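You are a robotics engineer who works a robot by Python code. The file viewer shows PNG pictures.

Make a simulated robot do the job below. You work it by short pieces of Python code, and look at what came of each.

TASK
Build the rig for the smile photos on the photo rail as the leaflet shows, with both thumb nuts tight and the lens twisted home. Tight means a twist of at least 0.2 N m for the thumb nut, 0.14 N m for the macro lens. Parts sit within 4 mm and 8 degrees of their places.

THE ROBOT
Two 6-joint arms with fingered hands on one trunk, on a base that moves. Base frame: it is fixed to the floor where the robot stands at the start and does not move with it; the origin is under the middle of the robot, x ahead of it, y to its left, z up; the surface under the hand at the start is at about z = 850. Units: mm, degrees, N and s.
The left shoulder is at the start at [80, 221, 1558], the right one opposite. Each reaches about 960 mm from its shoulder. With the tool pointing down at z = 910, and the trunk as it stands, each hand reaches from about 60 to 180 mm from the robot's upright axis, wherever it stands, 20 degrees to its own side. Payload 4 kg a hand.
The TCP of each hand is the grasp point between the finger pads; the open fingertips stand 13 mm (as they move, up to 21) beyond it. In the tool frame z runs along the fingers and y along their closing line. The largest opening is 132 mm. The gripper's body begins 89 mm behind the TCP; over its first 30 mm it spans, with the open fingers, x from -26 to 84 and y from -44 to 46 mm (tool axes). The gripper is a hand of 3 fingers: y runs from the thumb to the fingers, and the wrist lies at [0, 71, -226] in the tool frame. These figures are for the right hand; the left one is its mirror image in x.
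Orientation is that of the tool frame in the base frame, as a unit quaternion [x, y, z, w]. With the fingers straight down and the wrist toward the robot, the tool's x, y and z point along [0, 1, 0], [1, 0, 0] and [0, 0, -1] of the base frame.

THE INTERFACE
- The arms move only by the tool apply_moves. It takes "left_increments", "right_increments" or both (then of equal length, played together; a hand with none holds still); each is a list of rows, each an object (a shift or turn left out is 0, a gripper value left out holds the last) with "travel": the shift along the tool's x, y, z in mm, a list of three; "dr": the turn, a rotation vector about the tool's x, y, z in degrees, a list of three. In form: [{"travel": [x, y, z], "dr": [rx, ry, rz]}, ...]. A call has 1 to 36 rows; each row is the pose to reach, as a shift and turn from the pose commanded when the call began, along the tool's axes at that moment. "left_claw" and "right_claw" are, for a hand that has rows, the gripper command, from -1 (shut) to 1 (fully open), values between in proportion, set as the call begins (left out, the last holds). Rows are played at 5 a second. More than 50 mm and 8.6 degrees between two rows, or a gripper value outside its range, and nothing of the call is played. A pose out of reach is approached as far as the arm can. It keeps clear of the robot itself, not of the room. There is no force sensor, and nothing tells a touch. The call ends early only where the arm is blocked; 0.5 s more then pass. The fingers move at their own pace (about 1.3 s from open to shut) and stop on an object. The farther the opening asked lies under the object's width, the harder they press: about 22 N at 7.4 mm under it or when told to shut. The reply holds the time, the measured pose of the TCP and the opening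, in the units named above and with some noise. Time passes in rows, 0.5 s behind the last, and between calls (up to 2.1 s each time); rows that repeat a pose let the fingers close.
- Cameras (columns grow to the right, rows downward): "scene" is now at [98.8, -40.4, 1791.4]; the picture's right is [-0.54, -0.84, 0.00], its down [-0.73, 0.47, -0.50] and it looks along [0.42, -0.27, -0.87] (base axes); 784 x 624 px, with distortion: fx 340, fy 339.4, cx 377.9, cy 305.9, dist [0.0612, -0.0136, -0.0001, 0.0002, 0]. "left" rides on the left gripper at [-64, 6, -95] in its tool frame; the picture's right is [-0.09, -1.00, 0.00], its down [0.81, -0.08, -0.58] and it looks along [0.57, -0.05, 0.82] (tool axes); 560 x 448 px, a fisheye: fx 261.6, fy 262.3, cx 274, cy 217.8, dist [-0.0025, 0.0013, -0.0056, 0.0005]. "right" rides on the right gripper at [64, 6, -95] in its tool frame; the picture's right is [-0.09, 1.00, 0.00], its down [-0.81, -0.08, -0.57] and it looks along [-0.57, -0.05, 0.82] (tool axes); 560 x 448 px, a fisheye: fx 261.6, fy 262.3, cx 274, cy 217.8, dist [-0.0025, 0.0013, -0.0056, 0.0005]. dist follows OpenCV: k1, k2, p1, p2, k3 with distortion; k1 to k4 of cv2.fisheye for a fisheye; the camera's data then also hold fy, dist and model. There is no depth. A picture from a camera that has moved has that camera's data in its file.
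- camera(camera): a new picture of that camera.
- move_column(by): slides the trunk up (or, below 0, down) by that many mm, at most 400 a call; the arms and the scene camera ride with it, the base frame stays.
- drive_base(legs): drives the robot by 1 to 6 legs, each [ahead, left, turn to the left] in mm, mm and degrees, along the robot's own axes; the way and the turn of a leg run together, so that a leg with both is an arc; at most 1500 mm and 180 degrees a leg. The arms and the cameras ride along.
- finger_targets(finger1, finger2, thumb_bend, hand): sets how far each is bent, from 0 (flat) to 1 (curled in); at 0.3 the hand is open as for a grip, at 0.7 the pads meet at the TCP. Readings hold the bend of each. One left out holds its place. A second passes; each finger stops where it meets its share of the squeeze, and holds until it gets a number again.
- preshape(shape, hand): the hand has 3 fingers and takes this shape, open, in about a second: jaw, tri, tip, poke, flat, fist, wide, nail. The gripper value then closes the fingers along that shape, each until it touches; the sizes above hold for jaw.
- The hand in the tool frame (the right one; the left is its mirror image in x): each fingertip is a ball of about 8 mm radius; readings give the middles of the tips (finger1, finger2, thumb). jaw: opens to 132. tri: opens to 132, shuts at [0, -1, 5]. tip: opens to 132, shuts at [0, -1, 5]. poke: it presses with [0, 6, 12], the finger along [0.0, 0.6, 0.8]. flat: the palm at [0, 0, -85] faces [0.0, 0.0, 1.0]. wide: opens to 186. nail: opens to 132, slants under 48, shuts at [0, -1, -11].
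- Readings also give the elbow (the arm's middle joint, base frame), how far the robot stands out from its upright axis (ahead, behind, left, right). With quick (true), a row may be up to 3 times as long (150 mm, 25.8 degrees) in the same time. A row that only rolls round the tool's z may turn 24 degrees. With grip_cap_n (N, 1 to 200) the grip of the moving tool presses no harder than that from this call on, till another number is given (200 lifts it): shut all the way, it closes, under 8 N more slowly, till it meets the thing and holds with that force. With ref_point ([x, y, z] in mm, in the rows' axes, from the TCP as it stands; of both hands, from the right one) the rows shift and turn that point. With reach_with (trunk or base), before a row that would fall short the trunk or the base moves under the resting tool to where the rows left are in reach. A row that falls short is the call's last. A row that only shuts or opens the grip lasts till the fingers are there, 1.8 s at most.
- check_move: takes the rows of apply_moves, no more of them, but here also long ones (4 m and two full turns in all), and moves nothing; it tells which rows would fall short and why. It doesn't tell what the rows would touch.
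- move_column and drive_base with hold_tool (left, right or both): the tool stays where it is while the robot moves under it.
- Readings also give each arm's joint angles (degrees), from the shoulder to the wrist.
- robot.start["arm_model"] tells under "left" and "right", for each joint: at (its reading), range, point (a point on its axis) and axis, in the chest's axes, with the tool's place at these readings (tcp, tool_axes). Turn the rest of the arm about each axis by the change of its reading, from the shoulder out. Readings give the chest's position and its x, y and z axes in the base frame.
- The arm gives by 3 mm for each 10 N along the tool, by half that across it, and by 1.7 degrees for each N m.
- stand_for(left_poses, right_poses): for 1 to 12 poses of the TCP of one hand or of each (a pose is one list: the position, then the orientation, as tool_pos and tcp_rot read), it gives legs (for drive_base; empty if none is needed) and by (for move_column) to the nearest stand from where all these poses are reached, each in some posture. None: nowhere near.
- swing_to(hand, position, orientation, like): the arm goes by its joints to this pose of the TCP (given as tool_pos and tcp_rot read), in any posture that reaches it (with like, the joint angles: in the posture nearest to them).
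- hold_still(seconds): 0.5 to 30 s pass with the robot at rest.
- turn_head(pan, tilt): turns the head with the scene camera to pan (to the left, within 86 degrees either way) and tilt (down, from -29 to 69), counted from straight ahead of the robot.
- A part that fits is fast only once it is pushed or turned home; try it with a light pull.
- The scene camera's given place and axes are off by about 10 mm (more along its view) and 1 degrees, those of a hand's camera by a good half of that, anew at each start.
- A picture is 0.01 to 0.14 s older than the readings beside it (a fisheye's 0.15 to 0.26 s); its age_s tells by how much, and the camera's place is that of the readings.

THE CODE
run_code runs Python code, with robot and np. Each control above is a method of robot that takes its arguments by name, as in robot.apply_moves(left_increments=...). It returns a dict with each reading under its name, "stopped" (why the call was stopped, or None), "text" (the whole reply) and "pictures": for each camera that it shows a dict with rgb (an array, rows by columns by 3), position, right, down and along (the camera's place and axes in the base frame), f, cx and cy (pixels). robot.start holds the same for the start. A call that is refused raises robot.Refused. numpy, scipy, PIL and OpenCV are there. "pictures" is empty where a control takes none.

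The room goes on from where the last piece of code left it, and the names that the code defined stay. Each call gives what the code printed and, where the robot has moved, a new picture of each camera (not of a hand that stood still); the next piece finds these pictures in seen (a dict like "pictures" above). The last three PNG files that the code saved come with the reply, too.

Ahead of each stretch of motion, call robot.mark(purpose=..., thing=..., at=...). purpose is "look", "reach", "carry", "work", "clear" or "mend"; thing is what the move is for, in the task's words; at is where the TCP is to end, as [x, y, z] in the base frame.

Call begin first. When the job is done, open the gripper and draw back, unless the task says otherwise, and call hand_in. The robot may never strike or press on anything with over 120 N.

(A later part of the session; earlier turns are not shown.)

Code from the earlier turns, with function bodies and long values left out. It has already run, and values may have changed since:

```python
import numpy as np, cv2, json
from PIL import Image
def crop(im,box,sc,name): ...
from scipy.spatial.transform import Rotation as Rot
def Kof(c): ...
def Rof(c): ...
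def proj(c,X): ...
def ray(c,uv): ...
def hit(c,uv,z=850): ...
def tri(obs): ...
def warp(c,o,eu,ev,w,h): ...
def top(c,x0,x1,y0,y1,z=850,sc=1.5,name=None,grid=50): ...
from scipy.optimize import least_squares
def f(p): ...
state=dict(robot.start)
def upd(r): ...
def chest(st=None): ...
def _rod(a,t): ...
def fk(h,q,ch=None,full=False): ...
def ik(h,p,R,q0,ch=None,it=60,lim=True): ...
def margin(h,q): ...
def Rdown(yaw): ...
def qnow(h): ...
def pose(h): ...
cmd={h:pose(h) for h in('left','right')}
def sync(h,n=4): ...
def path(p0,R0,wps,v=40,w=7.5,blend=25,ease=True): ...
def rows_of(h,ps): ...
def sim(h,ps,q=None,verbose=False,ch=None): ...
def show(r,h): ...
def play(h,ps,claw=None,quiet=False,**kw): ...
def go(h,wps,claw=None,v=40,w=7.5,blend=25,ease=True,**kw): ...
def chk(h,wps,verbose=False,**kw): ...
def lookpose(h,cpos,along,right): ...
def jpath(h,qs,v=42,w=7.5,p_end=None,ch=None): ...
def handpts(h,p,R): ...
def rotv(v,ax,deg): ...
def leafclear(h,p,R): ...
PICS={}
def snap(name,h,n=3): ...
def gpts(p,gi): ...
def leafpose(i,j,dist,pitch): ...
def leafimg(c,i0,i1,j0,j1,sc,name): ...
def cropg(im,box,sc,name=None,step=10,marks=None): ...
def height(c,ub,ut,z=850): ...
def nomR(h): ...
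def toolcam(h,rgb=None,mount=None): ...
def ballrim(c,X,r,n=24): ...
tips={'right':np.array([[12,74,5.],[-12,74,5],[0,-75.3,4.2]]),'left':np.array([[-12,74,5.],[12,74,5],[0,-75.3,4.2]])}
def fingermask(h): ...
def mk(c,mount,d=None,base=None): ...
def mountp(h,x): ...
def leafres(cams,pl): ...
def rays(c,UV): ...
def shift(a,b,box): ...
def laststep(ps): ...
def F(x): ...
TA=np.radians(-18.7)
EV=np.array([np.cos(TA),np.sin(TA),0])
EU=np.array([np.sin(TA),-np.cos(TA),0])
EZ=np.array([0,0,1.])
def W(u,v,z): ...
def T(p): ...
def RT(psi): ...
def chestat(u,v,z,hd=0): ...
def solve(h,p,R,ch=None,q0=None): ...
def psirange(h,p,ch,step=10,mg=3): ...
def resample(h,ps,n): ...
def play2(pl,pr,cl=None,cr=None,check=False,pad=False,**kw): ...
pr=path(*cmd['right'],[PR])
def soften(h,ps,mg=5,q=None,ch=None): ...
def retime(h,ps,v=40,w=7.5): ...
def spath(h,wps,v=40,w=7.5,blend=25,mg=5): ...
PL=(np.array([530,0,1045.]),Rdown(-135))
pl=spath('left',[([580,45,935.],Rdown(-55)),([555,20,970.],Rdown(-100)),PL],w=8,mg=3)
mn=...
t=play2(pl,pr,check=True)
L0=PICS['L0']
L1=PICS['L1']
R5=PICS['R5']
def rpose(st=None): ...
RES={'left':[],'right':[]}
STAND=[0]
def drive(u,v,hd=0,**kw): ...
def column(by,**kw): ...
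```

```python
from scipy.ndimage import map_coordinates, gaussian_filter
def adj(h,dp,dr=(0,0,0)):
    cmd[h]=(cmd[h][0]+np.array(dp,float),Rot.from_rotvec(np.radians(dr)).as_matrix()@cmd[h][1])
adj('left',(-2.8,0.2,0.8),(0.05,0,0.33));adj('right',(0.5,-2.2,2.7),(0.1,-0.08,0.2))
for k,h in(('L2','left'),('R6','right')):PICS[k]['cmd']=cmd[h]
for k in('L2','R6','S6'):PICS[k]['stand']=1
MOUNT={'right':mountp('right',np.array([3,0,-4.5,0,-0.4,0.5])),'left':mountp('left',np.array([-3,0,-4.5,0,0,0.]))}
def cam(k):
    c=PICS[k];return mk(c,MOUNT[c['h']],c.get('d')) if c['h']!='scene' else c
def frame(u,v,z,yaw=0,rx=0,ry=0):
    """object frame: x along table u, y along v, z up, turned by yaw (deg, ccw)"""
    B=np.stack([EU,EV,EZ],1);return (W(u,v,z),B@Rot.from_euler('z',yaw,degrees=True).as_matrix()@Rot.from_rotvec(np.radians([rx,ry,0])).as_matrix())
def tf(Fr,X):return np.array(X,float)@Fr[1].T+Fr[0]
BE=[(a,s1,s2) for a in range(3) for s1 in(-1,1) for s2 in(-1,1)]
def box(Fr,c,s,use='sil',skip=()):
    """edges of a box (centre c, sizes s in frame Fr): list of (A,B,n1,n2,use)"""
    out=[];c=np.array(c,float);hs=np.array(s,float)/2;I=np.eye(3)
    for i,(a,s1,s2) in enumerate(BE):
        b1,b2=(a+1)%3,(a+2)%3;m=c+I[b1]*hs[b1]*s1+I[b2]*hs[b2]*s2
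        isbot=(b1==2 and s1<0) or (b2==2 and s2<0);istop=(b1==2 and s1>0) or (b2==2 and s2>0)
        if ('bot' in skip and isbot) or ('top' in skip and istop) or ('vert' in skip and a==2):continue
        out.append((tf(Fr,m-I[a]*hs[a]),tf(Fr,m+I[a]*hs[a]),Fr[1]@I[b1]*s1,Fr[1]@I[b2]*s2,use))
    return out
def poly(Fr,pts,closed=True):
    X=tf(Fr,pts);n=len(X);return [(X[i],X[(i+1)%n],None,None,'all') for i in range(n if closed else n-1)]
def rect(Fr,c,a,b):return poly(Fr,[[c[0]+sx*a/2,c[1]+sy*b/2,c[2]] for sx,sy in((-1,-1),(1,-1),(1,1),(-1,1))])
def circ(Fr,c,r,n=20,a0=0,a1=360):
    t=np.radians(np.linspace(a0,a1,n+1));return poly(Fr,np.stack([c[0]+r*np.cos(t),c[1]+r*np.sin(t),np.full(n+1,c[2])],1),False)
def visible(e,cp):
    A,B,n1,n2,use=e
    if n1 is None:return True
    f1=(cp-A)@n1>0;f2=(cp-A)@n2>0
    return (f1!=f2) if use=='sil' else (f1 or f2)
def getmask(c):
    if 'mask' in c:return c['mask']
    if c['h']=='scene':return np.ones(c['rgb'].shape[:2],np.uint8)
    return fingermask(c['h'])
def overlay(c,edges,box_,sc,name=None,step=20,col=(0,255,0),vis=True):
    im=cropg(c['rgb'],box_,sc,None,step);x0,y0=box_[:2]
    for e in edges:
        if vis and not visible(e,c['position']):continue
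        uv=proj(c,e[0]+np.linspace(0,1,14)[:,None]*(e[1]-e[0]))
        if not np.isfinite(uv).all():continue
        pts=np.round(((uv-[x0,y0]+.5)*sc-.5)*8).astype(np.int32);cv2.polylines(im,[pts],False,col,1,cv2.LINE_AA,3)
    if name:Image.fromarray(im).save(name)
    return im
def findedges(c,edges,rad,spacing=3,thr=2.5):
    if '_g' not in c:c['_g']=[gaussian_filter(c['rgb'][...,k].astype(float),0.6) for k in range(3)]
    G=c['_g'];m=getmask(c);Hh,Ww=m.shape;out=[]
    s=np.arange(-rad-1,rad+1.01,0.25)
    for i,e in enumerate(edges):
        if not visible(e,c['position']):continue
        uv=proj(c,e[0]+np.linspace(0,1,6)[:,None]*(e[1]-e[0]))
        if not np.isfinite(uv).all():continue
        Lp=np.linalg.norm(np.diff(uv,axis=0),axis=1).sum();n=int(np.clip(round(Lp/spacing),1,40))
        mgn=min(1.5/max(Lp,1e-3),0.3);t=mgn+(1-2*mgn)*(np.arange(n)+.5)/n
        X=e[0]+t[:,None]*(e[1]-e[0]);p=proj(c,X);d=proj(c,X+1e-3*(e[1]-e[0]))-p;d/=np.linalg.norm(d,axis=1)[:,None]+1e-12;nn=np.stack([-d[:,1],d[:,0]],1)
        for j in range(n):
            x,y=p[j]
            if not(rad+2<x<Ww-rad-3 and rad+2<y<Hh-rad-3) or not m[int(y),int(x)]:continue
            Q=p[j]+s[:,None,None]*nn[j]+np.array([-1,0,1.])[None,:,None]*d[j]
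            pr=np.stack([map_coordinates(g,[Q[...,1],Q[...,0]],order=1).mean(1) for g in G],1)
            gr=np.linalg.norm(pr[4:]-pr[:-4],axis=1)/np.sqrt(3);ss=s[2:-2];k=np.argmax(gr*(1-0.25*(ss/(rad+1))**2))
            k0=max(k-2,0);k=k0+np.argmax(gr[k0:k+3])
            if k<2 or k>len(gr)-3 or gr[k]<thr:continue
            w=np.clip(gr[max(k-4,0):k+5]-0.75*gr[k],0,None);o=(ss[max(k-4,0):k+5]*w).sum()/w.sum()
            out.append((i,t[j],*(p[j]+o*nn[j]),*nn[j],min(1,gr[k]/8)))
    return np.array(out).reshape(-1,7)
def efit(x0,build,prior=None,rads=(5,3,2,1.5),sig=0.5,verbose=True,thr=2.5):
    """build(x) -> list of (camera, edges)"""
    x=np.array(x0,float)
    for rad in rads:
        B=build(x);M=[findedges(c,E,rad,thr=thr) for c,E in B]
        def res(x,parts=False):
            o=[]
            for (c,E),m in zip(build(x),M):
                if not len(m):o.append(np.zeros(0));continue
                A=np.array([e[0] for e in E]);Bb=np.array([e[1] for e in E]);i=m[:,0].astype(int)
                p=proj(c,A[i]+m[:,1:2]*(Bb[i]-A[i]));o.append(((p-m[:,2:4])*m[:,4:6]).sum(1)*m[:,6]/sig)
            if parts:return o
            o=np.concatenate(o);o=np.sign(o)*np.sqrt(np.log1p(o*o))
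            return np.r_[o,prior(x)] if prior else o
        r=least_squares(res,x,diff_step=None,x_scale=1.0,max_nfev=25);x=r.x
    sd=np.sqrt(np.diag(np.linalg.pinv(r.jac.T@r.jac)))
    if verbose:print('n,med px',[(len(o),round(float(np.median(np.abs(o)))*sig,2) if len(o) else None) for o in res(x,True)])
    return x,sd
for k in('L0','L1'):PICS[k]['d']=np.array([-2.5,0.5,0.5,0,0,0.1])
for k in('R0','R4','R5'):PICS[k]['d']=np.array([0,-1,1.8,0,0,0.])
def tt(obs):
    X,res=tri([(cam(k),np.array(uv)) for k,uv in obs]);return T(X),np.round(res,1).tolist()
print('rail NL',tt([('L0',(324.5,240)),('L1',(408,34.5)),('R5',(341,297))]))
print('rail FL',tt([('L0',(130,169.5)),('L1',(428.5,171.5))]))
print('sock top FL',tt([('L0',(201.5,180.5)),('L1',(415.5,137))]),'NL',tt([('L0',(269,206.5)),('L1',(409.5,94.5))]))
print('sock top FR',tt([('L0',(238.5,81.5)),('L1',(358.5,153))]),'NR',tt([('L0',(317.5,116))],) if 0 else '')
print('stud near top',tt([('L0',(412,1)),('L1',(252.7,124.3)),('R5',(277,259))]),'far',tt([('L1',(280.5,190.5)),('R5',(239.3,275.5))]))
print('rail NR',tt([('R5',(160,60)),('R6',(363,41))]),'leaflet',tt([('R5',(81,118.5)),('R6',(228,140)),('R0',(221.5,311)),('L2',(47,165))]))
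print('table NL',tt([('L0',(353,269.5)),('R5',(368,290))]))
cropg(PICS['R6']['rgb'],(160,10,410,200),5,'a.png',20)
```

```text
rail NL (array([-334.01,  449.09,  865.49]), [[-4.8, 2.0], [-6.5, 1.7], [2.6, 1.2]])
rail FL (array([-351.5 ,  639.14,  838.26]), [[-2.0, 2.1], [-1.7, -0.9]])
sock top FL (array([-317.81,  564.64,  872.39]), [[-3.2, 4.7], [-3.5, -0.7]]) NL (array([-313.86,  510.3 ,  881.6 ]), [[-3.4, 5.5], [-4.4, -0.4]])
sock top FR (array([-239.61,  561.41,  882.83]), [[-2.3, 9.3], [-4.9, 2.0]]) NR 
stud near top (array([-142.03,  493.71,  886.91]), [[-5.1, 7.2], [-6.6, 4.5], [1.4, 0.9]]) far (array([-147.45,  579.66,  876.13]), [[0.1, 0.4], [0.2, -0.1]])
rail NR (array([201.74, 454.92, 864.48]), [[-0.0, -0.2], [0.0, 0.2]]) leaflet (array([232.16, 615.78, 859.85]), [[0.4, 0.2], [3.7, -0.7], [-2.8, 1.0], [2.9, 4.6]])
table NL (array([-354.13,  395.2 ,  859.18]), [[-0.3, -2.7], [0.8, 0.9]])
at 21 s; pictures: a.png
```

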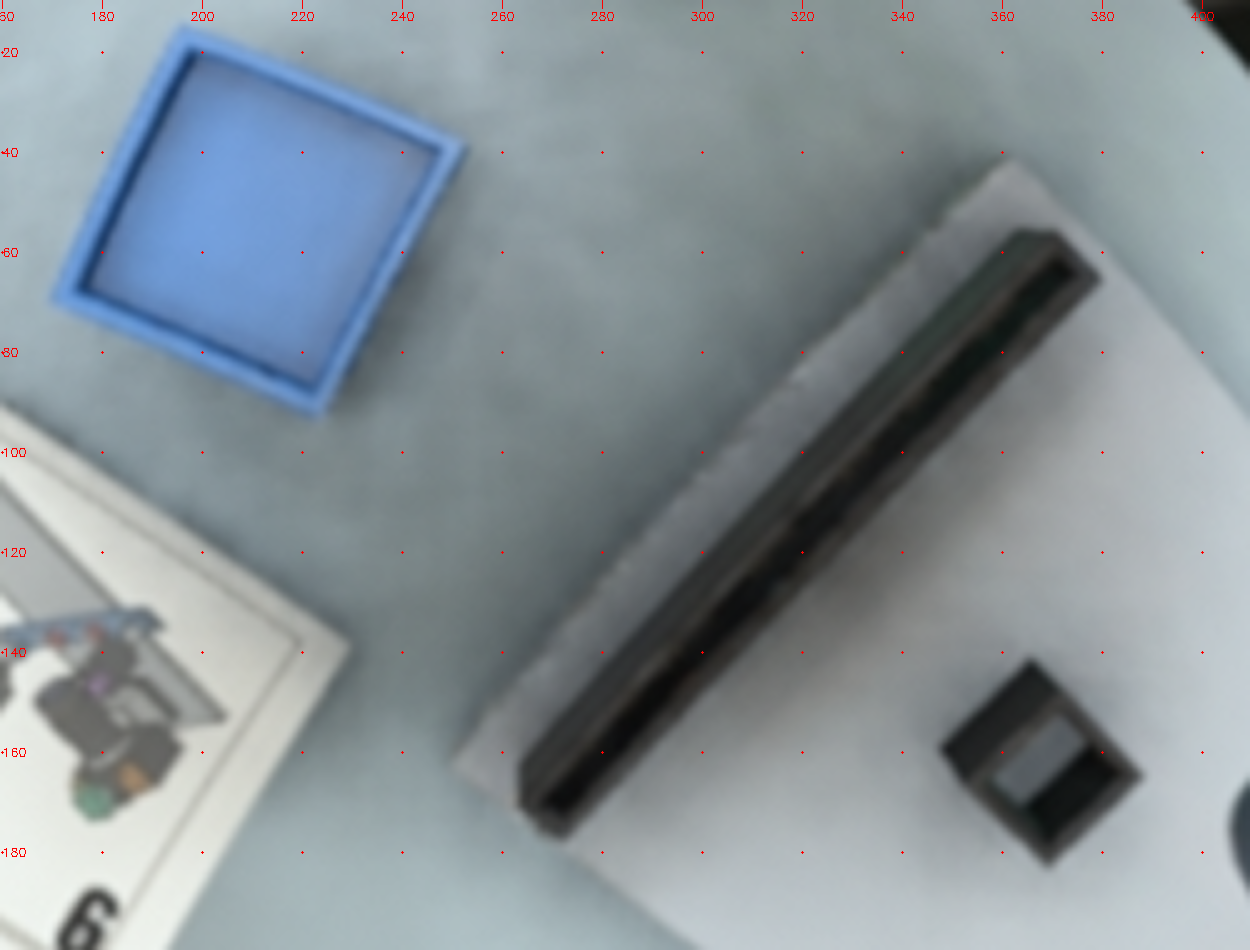

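```python
views=['L0','L1','L2','R0','R4','R5','R6']
names='u0 v0 zr yaw L Wd uc a b h1 up s h2 us w l h3 ust d hs'.split()
g0=np.array([-68,543,858,0,540,176,-208,76,52,14,182,28,16,252,12,160,14,-79,40,16.])
D0={k:PICS[k].get('d',np.zeros(6)).copy() for k in views}
def unpack(x):
    M={'left':mountp('left',x[:6]),'right':mountp('right',x[6:12])};g=dict(zip(names,x[12:32]))
    C={k:mk(PICS[k],M[PICS[k]['h']],D0[k]+x[32+6*i:38+6*i]) for i,k in enumerate(views)}
    return M,g,C,frame(g['u0'],g['v0'],g['zr'],g['yaw'])
def mpts(g):
    P_={}
    for nm,sx,sy in(('NL',-1,-1),('NR',1,-1),('FL',-1,1),('FR',1,1)):
        P_['r'+nm]=[sx*g['L']/2,sy*g['Wd']/2,0]
        for lv,f in(('t',1),('b',0)):
            P_['c'+lv+nm]=[g['uc']+sx*g['a']/2,sy*g['b']/2,g['h1']*f];P_['p'+lv+nm]=[g['up']+sx*g['s']/2,sy*g['s']/2,g['h2']*f];P_['s'+lv+nm]=[g['us']+sx*g['w']/2,sy*g['l']/2,g['h3']*f]
    P_['sn']=[g['ust'],-g['d'],g['hs']];P_['sf']=[g['ust'],g['d'],g['hs']];P_['snb']=[g['ust'],-g['d'],0]
    return P_
OB={'L0':dict(rNL=(324.5,240),rFL=(130,169.5),ctFL=(201.5,180.5),ctNL=(269,206.5),ctFR=(238.5,81.5),ctNR=(317.5,116),sn=(412,1),snb=(400.5,5)),
'L1':dict(rNL=(408,34.5),rFL=(428.5,171.5),ctFL=(415.5,137),ctNL=(409.5,94.5),ctFR=(358.5,153),cbNR=(343.8,107),cbNL=(402,91.5),sn=(252.7,124.3),sf=(280.5,190.5)),
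'R5':dict(rNL=(341,297),rNR=(160,60),sn=(277,259),sf=(239.3,275.5),pbNR=(155,134.5),ptNL=(167,149),ptFL=(149.5,165),cbNR=(294.5,286.7),ctNL=(311,308.5)),
'R6':dict(rNR=(363,41),rFR=(250,163),pbNR=(365.6,141),pbFR=(347.5,159),ptNL=(388,164.5),ptFL=(369,183),stNL=(380,65),sbNR=(364,55.5),stFL=(271,177.5),sbFR=(263,163)),
'L2':dict(rFR=(50,152))}
FREE=[[('R5',(81,118.5)),('R6',(229.5,139)),('R0',(221.5,311)),('L2',(47,165)),('R4',(411,107))],[('L0',(353,269.5)),('R5',(368,290))],
[('R5',(42,182)),('R0',(357,324)),('L2',(156,264))],[('R5',(75.5,89.5)),('R6',(223.5,93)),('R4',(396,66))],[('R5',(54,70.5)),('R6',(169.5,70)),('R4',(317,69))],
[('L2',(358,267)),('L1',(250,344.5)),('R0',(497,241)),('R5',(77,266))],[('L2',(481,194)),('L1',(323,334.5))],[('L2',(389,248)),('R0',(514,213.5)),('R5',(89.5,277))]]
def pri(x):return np.r_[x[:3]/5,x[3:6]/0.7,x[6:9]/5,x[9:12]/0.7,(x[12:32]-g0)/20,(x[32:32+6*len(views)].reshape(-1,6)/[1,1,1,.15,.15,.15]).ravel()]
def ptres(x,parts=False):
    M,g,C,Fr=unpack(x);P_=mpts(g);o={}
    for k,ob in OB.items():o[k]=(proj(C[k],tf(Fr,[P_[n] for n in ob]))-np.array(list(ob.values()))).ravel()
    for i,f in enumerate(FREE):o[i]=np.array(tri2([(C[k],uv) for k,uv in f])[1]).ravel()
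    return o if parts else np.concatenate(list(o.values()))
def tri2(obs):
    A=np.zeros((3,3));b=np.zeros(3);rs=[rays(c,np.array(uv,float))[0] for c,uv in obs];w=np.ones(len(obs))
    for it in range(2):
        A*=0;b*=0
        for (c,uv),r,ww in zip(obs,rs,w):Mx=(np.eye(3)-np.outer(r,r))*ww;A+=Mx;b+=Mx@c['position']
        X=np.linalg.solve(A,b);w=np.array([1/np.sum((X-c['position'])**2) for c,uv in obs])*1e4
    return X,[proj(c,X)[0]-uv for c,uv in obs]
x0=np.r_[np.zeros(12),g0,np.zeros(6*len(views))]
r=least_squares(lambda x:np.r_[ptres(x)/0.7,pri(x)],x0,loss='soft_l1',max_nfev=40);XB=r.x
print(XB[:6],XB[6:12]);print(dict(zip(names,XB[12:32].round(1).tolist())));print(XB[32:].reshape(-1,6))
for k,v in ptres(XB,True).items():print(k,v.round(1))
print(np.sqrt(np.diag(np.linalg.inv(r.jac.T@r.jac)))[:16])
M,g,C,Fr=unpack(XB)
for f in FREE:print(T(tri2([(C[k],uv) for k,uv in f])[0]))
for h in M:print(proj(toolcam(h,mount=M[h]),tips[h]))
```

```text
[ 2.27  1.01 10.64 -0.57  0.05 -0.73] [ 2.3  -3.41 -0.63 -0.12  0.11  0.47]
{'u0': -64.6, 'v0': 537.8, 'zr': 864.4, 'yaw': 0.4, 'L': 528.1, 'Wd': 166.5, 'uc': -207.8, 'a': 67.9, 'b': 48.0, 'h1': 16.8, 'up': 175.6, 's': 28.0, 'h2': 17.8, 'us': 248.4, 'w': 10.8, 'l': 148.0, 'h3': 20.6, 'ust': -81.4, 'd': 40.2, 'hs': 14.8}
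[[ 0.26 -0.55 -0.11  0.02 -0.   -0.01]
 [ 0.26 -0.27 -0.09 -0.02  0.    0.03]
 [ 0.3  -0.08  0.01  0.01 -0.01 -0.01]
 [-0.82  0.91 -0.25  0.05 -0.02 -0.04]
 [ 0.53 -1.5  -0.   -0.04 -0.04 -0.04]
 [-0.35  0.03  0.49  0.01 -0.02 -0.02]
 [-0.29  3.34 -0.02  0.04  0.03  0.11]]
L0 [-0.7  0.4 -0.2 -0.5  0.3  0.5  0.3 -0.2  0.5  0.1 -0.1 -0.1 -0.6  0.2  0.2 -1. ]
L1 [-0.4  0.3  0.4  0.3  0.1  0.  -0.5 -0.2  0.3  0.2 -0.  -0.4  0.  -0.  -0.2 -0.1  0.3  0.3]
R5 [-0.6  0.4 -1.  -0.2  0.4  0.2 -0.2  0.8  0.7 -0.7 -3.4  4.6  0.8 -0.1  0.8 -1.2  0.7  0.3]
R6 [-0.   0.3 -0.   0.3  0.3 -0.1 -0.3  0.2 -0.   0.1 -0.3 -0.4  0.1 -0.5  0.2 -0.3  0.4 -0.   0.3 -0.3]
L2 [0.8 0.1]
0 [ 0.4 -0.2  0.3 -0.3  0.  -0.8 -1.3 -0.7 -0.7  1.5]
1 [ 0.   0.2 -0.3 -0.4]
2 [ 1.2  1.1 -2.7  0.5  1.5  1.3]
3 [-0.3  0.  -0.1  0.7 -0.1 -0.6]
4 [ 0.2 -0.6 -0.1  0.2  0.1 -0. ]
5 [-1.1 -0.2  0.6  0.3  0.9 -0.7 -0.5  0.2]
6 [ 0.5  0.4 -0.7 -0.9]
7 [ 0.  -0.2  0.1  0.1 -0.4 -0.2]
[1.18 1.4  4.64 0.27 0.27 0.22 1.88 1.54 4.35 0.27 0.22 0.2  0.87 0.73 4.62 0.18]
[230.34 617.67 854.19]
[-358.08  396.1   851.69]
[220.81 792.25 861.31]
[262.75 579.13 873.95]
[318.13 589.78 874.16]
[ 47.28 928.95 860.42]
[-113.76  934.2   860.4 ]
[  6.66 928.28 859.37]
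[[110.88 177.25]
 [121.74 221.44]
 [429.6  229.03]]
[[430.59 176.49]
 [421.35 217.02]
 [136.69 223.53]]
at 21 s; pictures: none, as the robot has not moved
```

```python
def ballarc(c,X,r,a0,a1,n=8):
    d=np.array(X)-c['position'];D=np.linalg.norm(d);d/=D;a=c['right']-d*(c['right']@d);a/=np.linalg.norm(a);b=np.cross(d,a)
    t=np.radians(np.linspace(a0,a1,n+1));rr=r*np.sqrt(1-(r/D)**2);Q=np.array(X)-d*r*r/D+rr*(np.cos(t)[:,None]*a+np.sin(t)[:,None]*b)
    return [(Q[i],Q[i+1],None,None,'all') for i in range(n)]
ONES=np.ones((448,560),np.uint8)
def prep(c):
    if '_g' not in c:c['_g']=[gaussian_filter(c['rgb'][...,k].astype(float),0.6) for k in range(3)]
for k in PICS:prep(PICS[k])
def tipedges(h,k,mount,rb):
    c=toolcam(h,PICS[k]['rgb'],mount);c['_g']=PICS[k]['_g'];c['mask']=ONES
    arcs=[(-200,-80),(-190,-110),(-110,5)] if h=='right' else [(-100,20),(-70,10),(-185,-70)]
    E=[]
    for t,(a0,a1),rr in zip(tips[h],arcs,(rb[0],rb[0],rb[1])):E+=ballarc(c,t+[0,0,rb[2]],rr,a0,a1,5)
    return c,E
def railedges(g,Fr,k):
    E=[]
    sk={'L0':[0,2,3],'L1':[0,2,3],'L2':[2],'R0':[0,2],'R4':[],'R5':[0,2],'R6':[0,1,2]}[k]
    R_=rect(Fr,[0,0,0],g['L'],g['Wd']);E+=[R_[i] for i in sk]
    if k in('L0','L1','R5'):E+=box(Fr,[g['uc'],0,g['h1']/2],[g['a'],g['b'],g['h1']])
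    if k in('R5','R6'):E+=box(Fr,[g['up'],0,g['h2']/2],[g['s'],g['s'],g['h2']])
    if k in('R5','R6','R4'):E+=box(Fr,[g['us'],0,g['h3']/2],[g['w'],g['l'],g['h3']])
    return E
del OB['R5']['ptNL']
n0=len(XB)
def build(x):
    M,g,C,Fr=unpack(x)
    return [(C[k],railedges(g,Fr,k)) for k in views]+[tipedges(h,k,M[h],x[n0:]) for h,k in(('right','R2'),('right','R5'),('left','L0'),('left','L1'))]
def sl1(o):return np.sign(o)*np.sqrt(np.log1p(o*o))
xi=np.r_[XB,8,8,0];xi[2]-=4;xi[8]-=4;xi[14]-=4
x,sd=efit(xi,build,lambda x:np.r_[pri(x),sl1(ptres(x)/0.7),(x[n0:]-[8,8,0])/[.7,.7,1]],rads=(5,2.5,1.5),sig=0.7)
XB2=x;print(x[:6],x[6:12],x[n0:]);print(dict(zip(names,x[12:32].round(1).tolist())));print(x[32:n0].reshape(-1,6));print(sd[:16])
B=build(x)
ims=[overlay(B[7][0],B[7][1],b,6,step=10) for b in[(390,150,450,240),(105,190,165,280)]]+[overlay(B[9][0],B[9][1],b,6,step=10) for b in[(85,145,145,235),(395,190,455,280)]]
Image.fromarray(np.hstack(ims)).save('a.png')
M,g,C,Fr=unpack(x)
for f in FREE:print(T(tri2([(C[k],uv) for k,uv in f])[0]))
```

```text
n,med px [(178, 0.12), (168, 0.11), (13, 0.08), (39, 0.13), (58, 0.05), (209, 0.13), (231, 0.17), (25, 0.12), (25, 0.16), (25, 0.15), (25, 0.19)]
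[ 3.27  0.95  7.04 -0.38  0.13 -0.6 ] [ 4.28  0.91 -5.38 -0.02 -0.31  0.65] [7.56 8.75 0.03]
{'u0': -63.7, 'v0': 536.8, 'zr': 866.1, 'yaw': 0.1, 'L': 533.4, 'Wd': 167.9, 'uc': -207.8, 'a': 64.2, 'b': 48.6, 'h1': 18.1, 'up': 176.7, 's': 27.6, 'h2': 20.2, 'us': 249.4, 'w': 12.2, 'l': 147.5, 'h3': 21.9, 'ust': -82.9, 'd': 40.3, 'hs': 15.9}
[[ 0.87  0.07 -1.02 -0.03 -0.1  -0.09]
 [-0.37  0.12  0.32  0.   -0.05  0.16]
 [-0.16 -0.3   1.33  0.   -0.    0.05]
 [-0.42 -0.31 -0.74  0.07  0.05  0.09]
 [ 0.16 -0.41  1.16  0.09 -0.01 -0.1 ]
 [ 0.12  0.32 -0.    0.02  0.01  0.01]
 [-0.18  0.51 -1.07 -0.03 -0.09  0.01]]
[0.26 0.41 1.02 0.14 0.14 0.08 0.26 0.37 1.02 0.12 0.12 0.08 0.53 0.44 1.19 0.08]
[229.93 615.78 858.75]
[-360.08  395.59  852.67]
[224.34 794.82 862.08]
[263.23 573.45 887.4 ]
[316.09 582.8  889.35]
[ 49.02 936.29 859.18]
[-114.94  937.53  862.42]
[  7.28 935.57 858.34]
at 21 s; pictures: a.png
```

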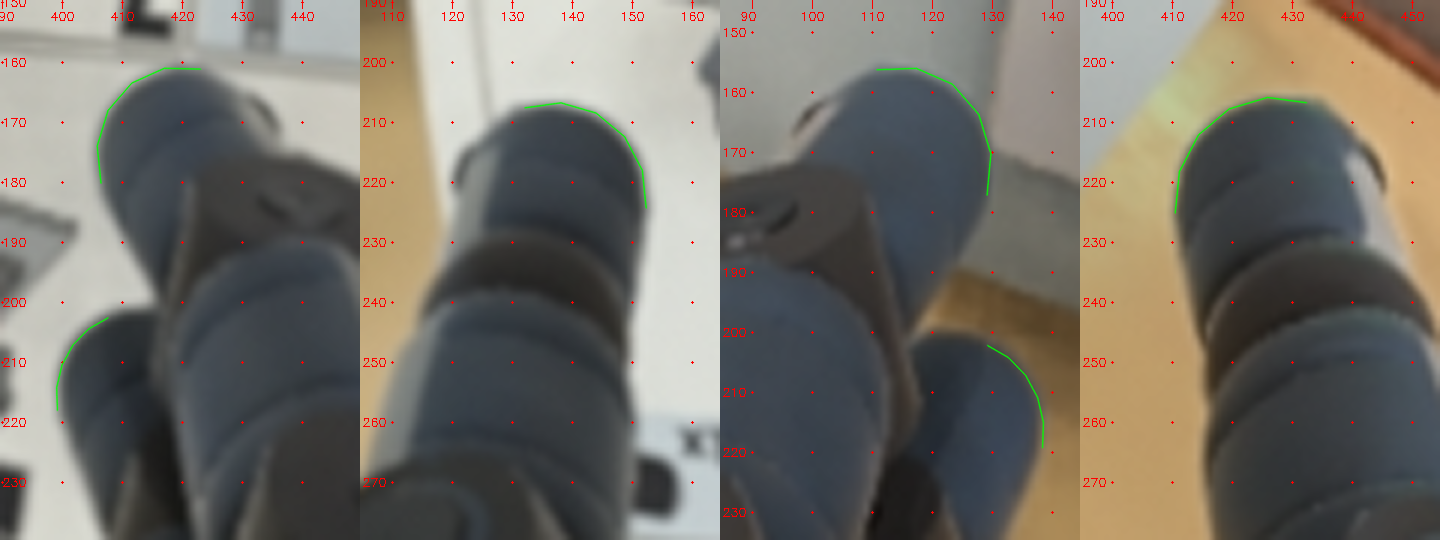

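```python
MOUNT=M;RAIL=g;FRAIL=Fr
for i,k in enumerate(views):PICS[k]['d']=D0[k]+XB2[32+6*i:38+6*i]
def topT(c,u0,u1,v0,v1,z,sc,name=None,grid=10):
    w=int((u1-u0)*sc);h=int((v1-v0)*sc)
    im=warp(c,W(u0,v1,z),EU/sc,-EV/sc,w,h).copy()
    for v in range(int(np.ceil(v0/grid))*grid,int(v1)+1,grid):
        y=int(round((v1-v)*sc));cv2.putText(im,str(v),(1,y+4),0,0.38,(255,0,0),1)
        for u in range(int(np.ceil(u0/grid))*grid,int(u1)+1,grid):cv2.circle(im,(int(round((u-u0)*sc)),y),1,(255,0,0),-1)
    for u in range(int(np.ceil(u0/grid))*grid,int(u1)+1,grid):cv2.putText(im,str(u),(int(round((u-u0)*sc))-13,11),0,0.38,(255,0,0),1)
    if name:Image.fromarray(im).save(name)
    return im
topT(cam('L2'),-220,260,740,1030,860,2.8,'a.png',20)
cropg(PICS['L2']['rgb'],(280,100,540,320),4.6,'b.png',20)
```

```text
at 21 s; pictures: a.png, b.png
```

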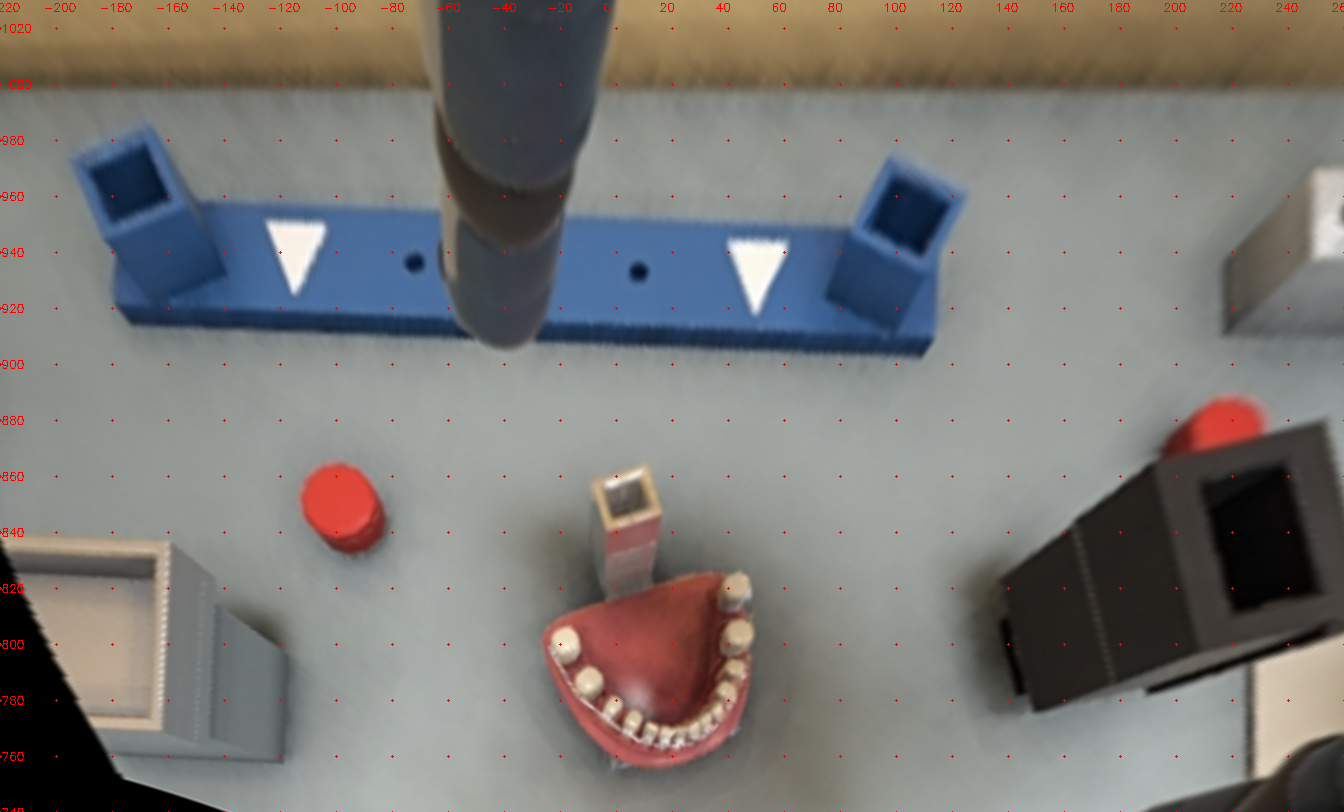

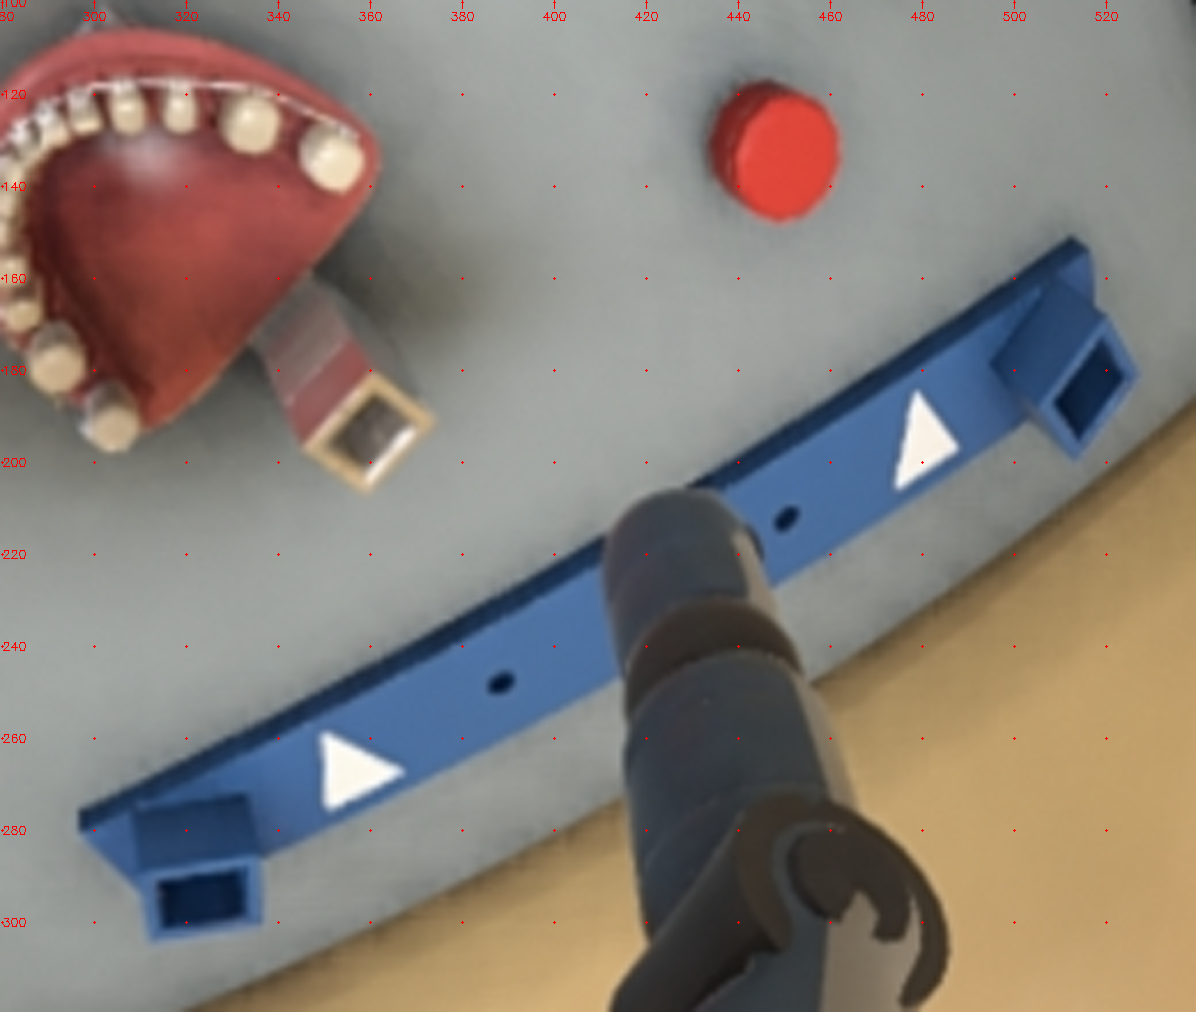

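```python
def claw(wd):return 2*wd/132-1
def settle(ps,n=2):return ps+[ps[-1]]*n
def note_res(h):
    p,R=pose(h);RES[h].append(np.r_[p-cmd[h][0],Rot.from_matrix(R@cmd[h][1].T).as_rotvec(degrees=True)])
def mv(h,wps,opening=None,v=40,w=7.5,blend=25,rest=2,force=False,mg=2.5,**kw):
    ps=path(*cmd[h],wps,v,w,blend);(m,e),qs=sim(h,ps)
    if (m<mg or e>1) and not force:
        print('NOT MOVED: margin',m,'err',e,[q.round(0).tolist() for q in qs if margin(h,q)<mg][:3]);return None
    r=play(h,settle(ps,rest),None if opening is None else (claw(opening) if opening>0 else -1),**kw)
    print('   T',T(pose(h)[0]),'tips',state[h+'_fingertips'],'margin',m);note_res(h);return r
def mark(purpose,thing,p):robot.mark(purpose=purpose,thing=thing,at=[round(float(x),1) for x in p])
def snapk(name,h):
    c=snap(name,h);c['stand']=STAND[0];prep(c)
    if h!='scene':c['mask']=tipmask(h,c)
    return c
def tipmask(h,c):
    m=np.ones((448,560),np.uint8);tc=toolcam(h,mount=MOUNT[h])
    for t in np.array(c['state'][h+'_fingertips']):
        base=np.array([t[0],np.sign(t[1] if abs(t[1])>1 else 1)*38,-88]);mid=np.array([t[0],np.sign(base[1])*(abs(t[1])*0.6+32),-40])
        for a,b in((t,mid),(mid,base)):
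            for s in np.linspace(0,1,10):
                X=a+(b-a)*s;uv=proj(tc,X)[0];rr=261*(9.5+3*(X[2]<-15))/np.linalg.norm(X-tc['position'])
                cv2.circle(m,(int(uv[0]),int(uv[1])),int(rr+2),0,-1)
    m[400:]=0;U,V=np.meshgrid(np.arange(560),np.arange(448));m[np.hypot(U-280,V-224)>285]=0
    return m
mark('reach','flash bar',W(-32,935,866))
mv('left',[(W(-5,850,960),RT(-150)),(W(-32,928,915),RT(-182.2))],opening=62)
snapk('L3','left');
topT(cam('L3'),-140,160,880,1010,860,4.4,'a.png',20)
```

```text
left t 23.7 pos [ 891.7 -265.3  915.3] d_cmd [2.43 1.92 0.3 ] rot_err [-0.03 -0.16 -0.13] w 62.1 stopped None q [ -15.9   29.3    0.    62.3  -10.6  -52.7 -163.4]
   T [-34.6  929.69 915.3 ] tips [[-11.7, 39.2, 5.1], [12.0, 39.1, 5.5], [0.5, -40.4, 3.8]] margin 9.0
at 24 s; pictures: scene, left, a.png
```

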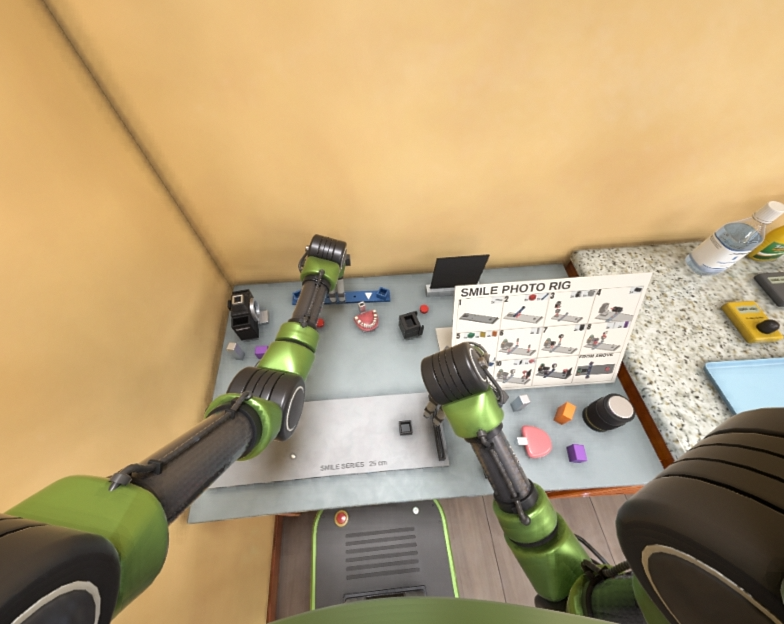

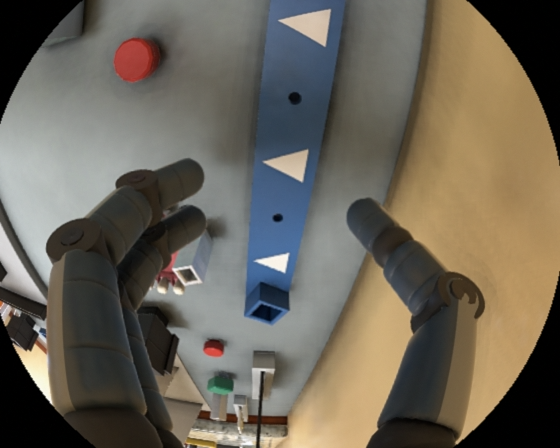

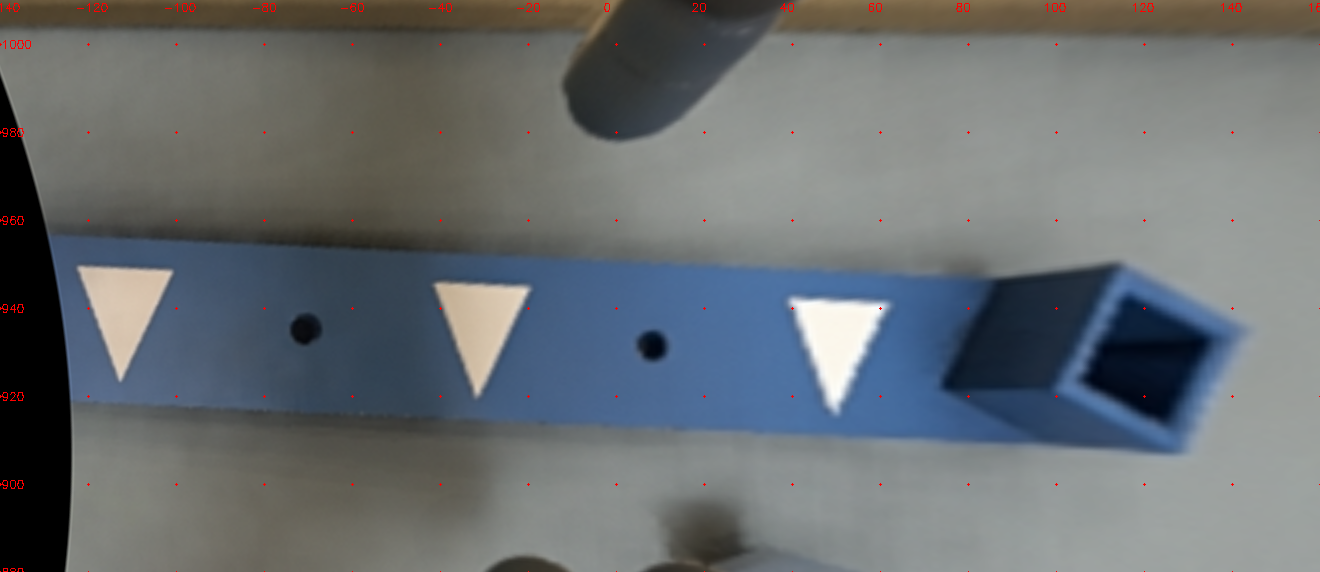

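```python
tc=toolcam('left',mount=MOUNT['left'])
def toolhit(h,uv,x=0):
    tc=toolcam(h,mount=MOUNT[h]);r=rays(tc,np.array(uv,float))[0];return tc['position']+r*(x-tc['position'][0])/r[0]
for uv in[(486,298),(462,294),(415,310),(412,243),(365,215),(470,380),(395,400)]:print(uv,toolhit('left',uv),toolhit('left',uv,-8))
for uv in[(48,243),(75,238),(100,258),(140,178),(135,183)]:print(uv,toolhit('left',uv,-12))
def baredges(x,near=True):
    Fr=frame(x[0],x[1],x[2],x[3]);L_,W_,th=x[4:7];E=box(Fr,[0,0,-th/2],[L_,W_,th],'all')
    for s in(-1,1):E+=circ(Fr,[s*x[7],0,0],x[8],10)
    for i in(-1,0,1):E+=poly(Fr,[[i*x[9]-x[10],x[11],0],[i*x[9]+x[10],x[11],0],[i*x[9],x[12],0]])
    for s in(-1,1):
        Fs=(tf(Fr,[s*x[13],0,0]),Fr[1]@Rot.from_euler('z',-s*x[14],degrees=True).as_matrix())
        E+=rect(Fs,[0,0,x[15]],x[16],x[16])+rect(Fs,[0,0,x[15]],x[17],x[17])
    return E
b0=np.array([-31.5,933.6,859.5,-2.6,292,38,7,40,3.5,82,11,12,-13,128,25,22,27,21.])
def build(x):
    out=[]
    for k,d in(('L2',x[18:24]),('L3',x[24:30]),('R6',x[30:36])):
        c=PICS[k];out.append((mk(c,MOUNT[c['h']],c.get('d',np.zeros(6))+d),baredges(x) if k!='R6' else []))
    return out
x,sd=efit(np.r_[b0,np.zeros(18)],build,lambda x:np.r_[(x[:18]-b0)/8,(x[18:].reshape(-1,6)/[.7,.7,.7,.12,.12,.12]).ravel()],rads=(4,2.5,1.5))
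BAR=x[:18];print(x[:18],x[18:30],sd[:7]);B=build(x)
overlay(*B[0],(280,130,540,320),4.6,'a.png');overlay(*B[1],(200,0,380,340),3.2,'b.png')
```

```text
(486, 298) [  0.   -83.2  -44.34] [ -8.   -71.32 -50.09]
(462, 294) [  0.   -70.1  -41.07] [ -8.   -59.95 -47.24]
(415, 310) [  0.   -44.49 -46.35] [ -8.   -37.72 -51.84]
(412, 243) [  0.   -58.09 -12.02] [ -8.   -49.52 -22.02]
(365, 215) [  0.   -40.57   6.11] [ -8.   -34.31  -6.29]
(470, 380) [  0.   -56.09 -74.45] [ -8.   -47.79 -76.23]
(395, 400) [  0.   -28.89 -74.39] [ -8.   -24.17 -76.17]
(48, 243) [-12.    74.3  -43.43]
(75, 238) [-12.    64.49 -39.06]
(100, 258) [-12.    50.41 -45.26]
(140, 178) [-12.    58.15   1.09]
(135, 183) [-12.    58.41  -3.29]
n,med px [(240, 0.12), (260, 0.09), (0, None)]
[-31.   933.53 859.61  -2.53 292.46  37.91   7.46  39.87   3.48  82.05  11.13  12.15 -14.3  124.6   24.63  19.61  20.35  20.35] [-0.23 -0.62 -1.17  0.08  0.06 -0.17  0.23  0.62  1.17 -0.06  0.05  0.11] [0.54 0.7  0.91 0.1  1.31 0.19 0.17]
at 24 s; pictures: a.png, b.png
```

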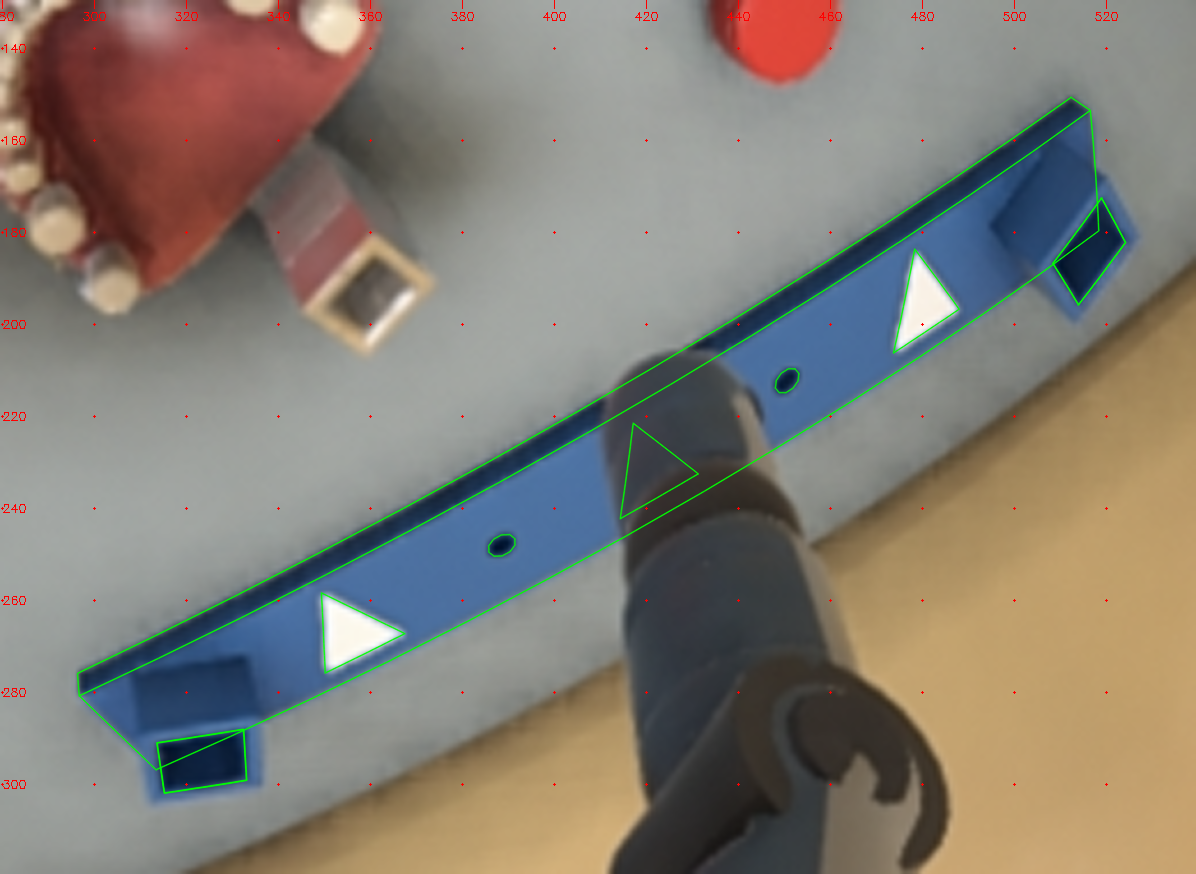

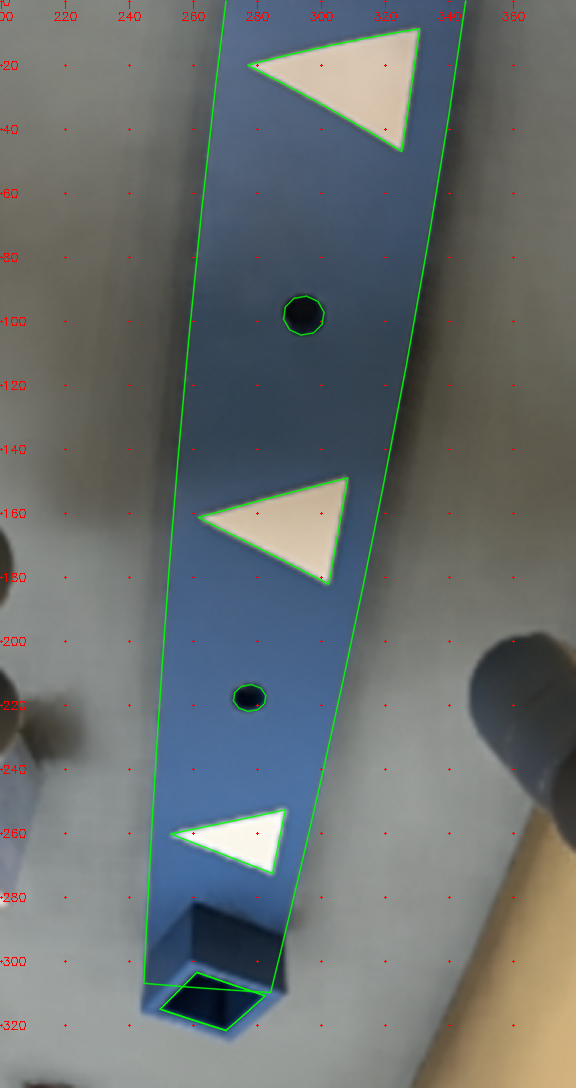

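```python
PICS['L3']['d']=x[24:30].copy();PICS['L2']['d']=PICS['L2']['d']+x[18:24]
a=cropg(PICS['L1']['rgb'],(440,370,510,448),7);b=cropg(PICS['R6']['rgb'],(300,350,370,428),7);c_=cropg(PICS['R5']['rgb'],(140,350,210,428),7)
Image.fromarray(np.hstack([a,b,c_])).save('a.png')
for uv in[(318,157),(400,120),(480,72)]:print('baseboard',T(hit(cam('R5'),uv,0)),T(hit(cam('R5'),uv,80)))
for k,uvs in(('S6',[(230,281),(150,168),(60,52)]),('S0',[(213,247),(130,120),(60,15)])):
    for uv in uvs:
        r_=ray(PICS[k],uv);p=PICS[k]['position'];print(k,[T(p+r_*(uw-T(p)[0])/T(r_)[0]) for uw in(-365,-375)])
print(T(hit(PICS['S6'],(233,287),852)),T(hit(PICS['S6'],(294,456),882)))
```

```text
baseboard [-403.44  405.67    0.  ] [-368.66  401.1    80.  ]
baseboard [-432.38  -56.14    0.  ] [-395.65  -29.85   80.  ]
baseboard [-385.03 -649.22    0.  ] [-351.47 -583.29   80.  ]
S6 [array([-365.  , 1009.62,  851.62]), array([-375.  , 1025.83,  830.47])]
S6 [array([-365.  ,  987.39, 1264.75]), array([-375.  , 1003.06, 1253.73])]
S6 [array([-365.  ,  961.56, 1470.7 ]), array([-375.  ,  976.6 , 1464.73])]
S0 [array([-365.  ,  993.85,  849.86]), array([-375.  , 1017.73,  824.52])]
S0 [array([-365.  , 1001.82, 1293.22]), array([-375.  , 1025.91, 1279.81])]
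S0 [array([-365.  , 1000.24, 1486.33]), array([-375.  , 1024.29, 1478.12])]
[-352.54  985.65  852.  ] [-135.06  484.21  882.  ]
at 24 s; pictures: a.png
```

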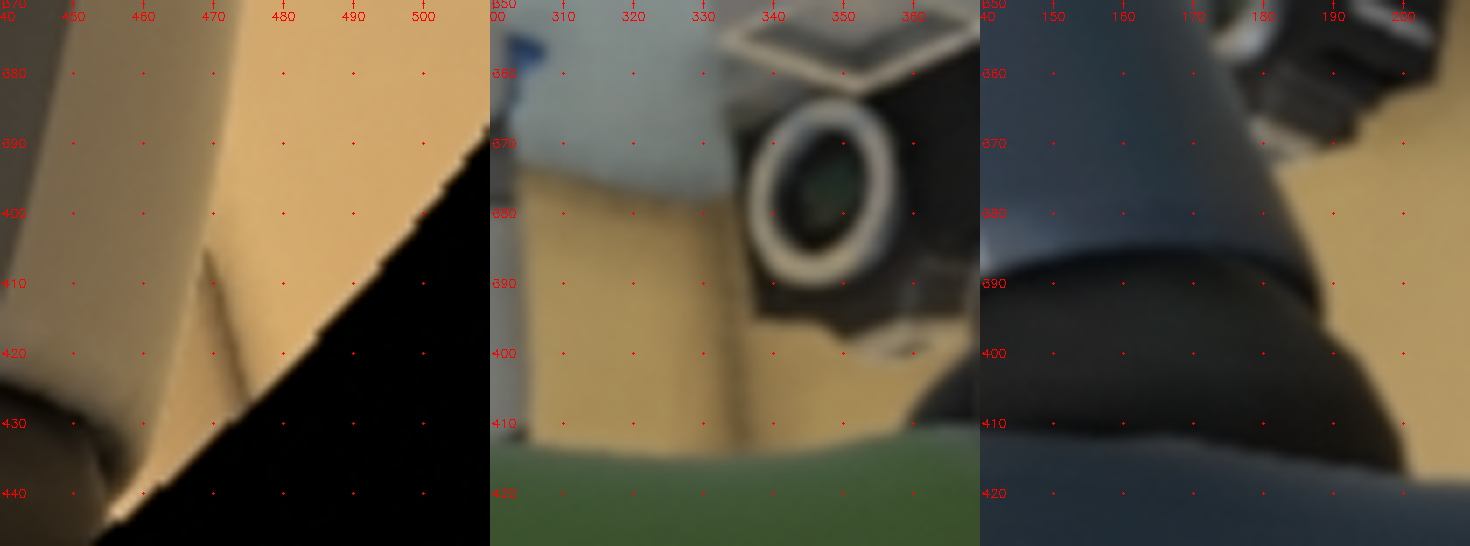

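```python
def vline(obs):
    A=[];b=[]
    for k,uv in obs:
        c=cam(k);r_=T(rays(c,np.array(uv,float))[0]);p=T(c['position']);n=np.array([r_[1],-r_[0]]);n/=np.linalg.norm(n);A.append(n);b.append(n@p[:2])
    return np.linalg.lstsq(np.array(A),np.array(b),rcond=None)[0]
print(vline([('L1',(469.3,406)),('L1',(474.5,426)),('R6',(333.5,390)),('R6',(335,410))]))
print(T(hit(cam('L3'),(427,30),851)),T(hit(cam('L3'),(405,150),851)),T(hit(cam('L3'),(330,300),851)))
```

```text
[-380.25 1013.93]
[-127.87 1011.88  851.  ] [ -45.96 1013.3   851.  ] [110.53 991.3  851.  ]
at 24 s; pictures: none, as the robot has not moved
```

```python
def grip(h,opening=0,n=1,**kw):
    r=play(h,[cmd[h]]*n,claw(opening) if opening>0 else -1,**kw);print('   T',T(pose(h)[0]),'tips',state[h+'_fingertips']);return r
mv('left',[(W(-31.2,932.3,890),RT(-182.5)),(W(-31.2,932.3,863.7),RT(-182.5),15)],rest=0)
grip('left',0)
snapk('L4','left');
```

```text
left t 24.9 pos [ 894.8 -270.5  864.4] d_cmd [ 1.71 -1.15  0.7 ] rot_err [0.   0.   0.17] w 62.0 stopped None q [ -16.1   32.5    0.    48.5  -12.7  -42.3 -160.3]
   T [-30.66 934.29 864.4 ] tips [[-11.7, 39.2, 5.1], [12.0, 39.1, 5.5], [0.5, -40.4, 3.8]] margin 9.4
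left t 25.7 pos [ 895.3 -270.1  864.5] d_cmd [ 2.21 -0.75  0.8 ] rot_err [-0.03 -0.16  0.17] w 48.1 stopped None q [ -16.1   32.4    0.    48.5  -12.7  -42.2 -160.3]
   T [-31.2  934.63 864.5 ] tips [[-11.5, 32.0, 4.8], [11.2, 32.3, 4.5], [0.6, -33.3, 3.4]]
at 26 s; pictures: scene, left
```

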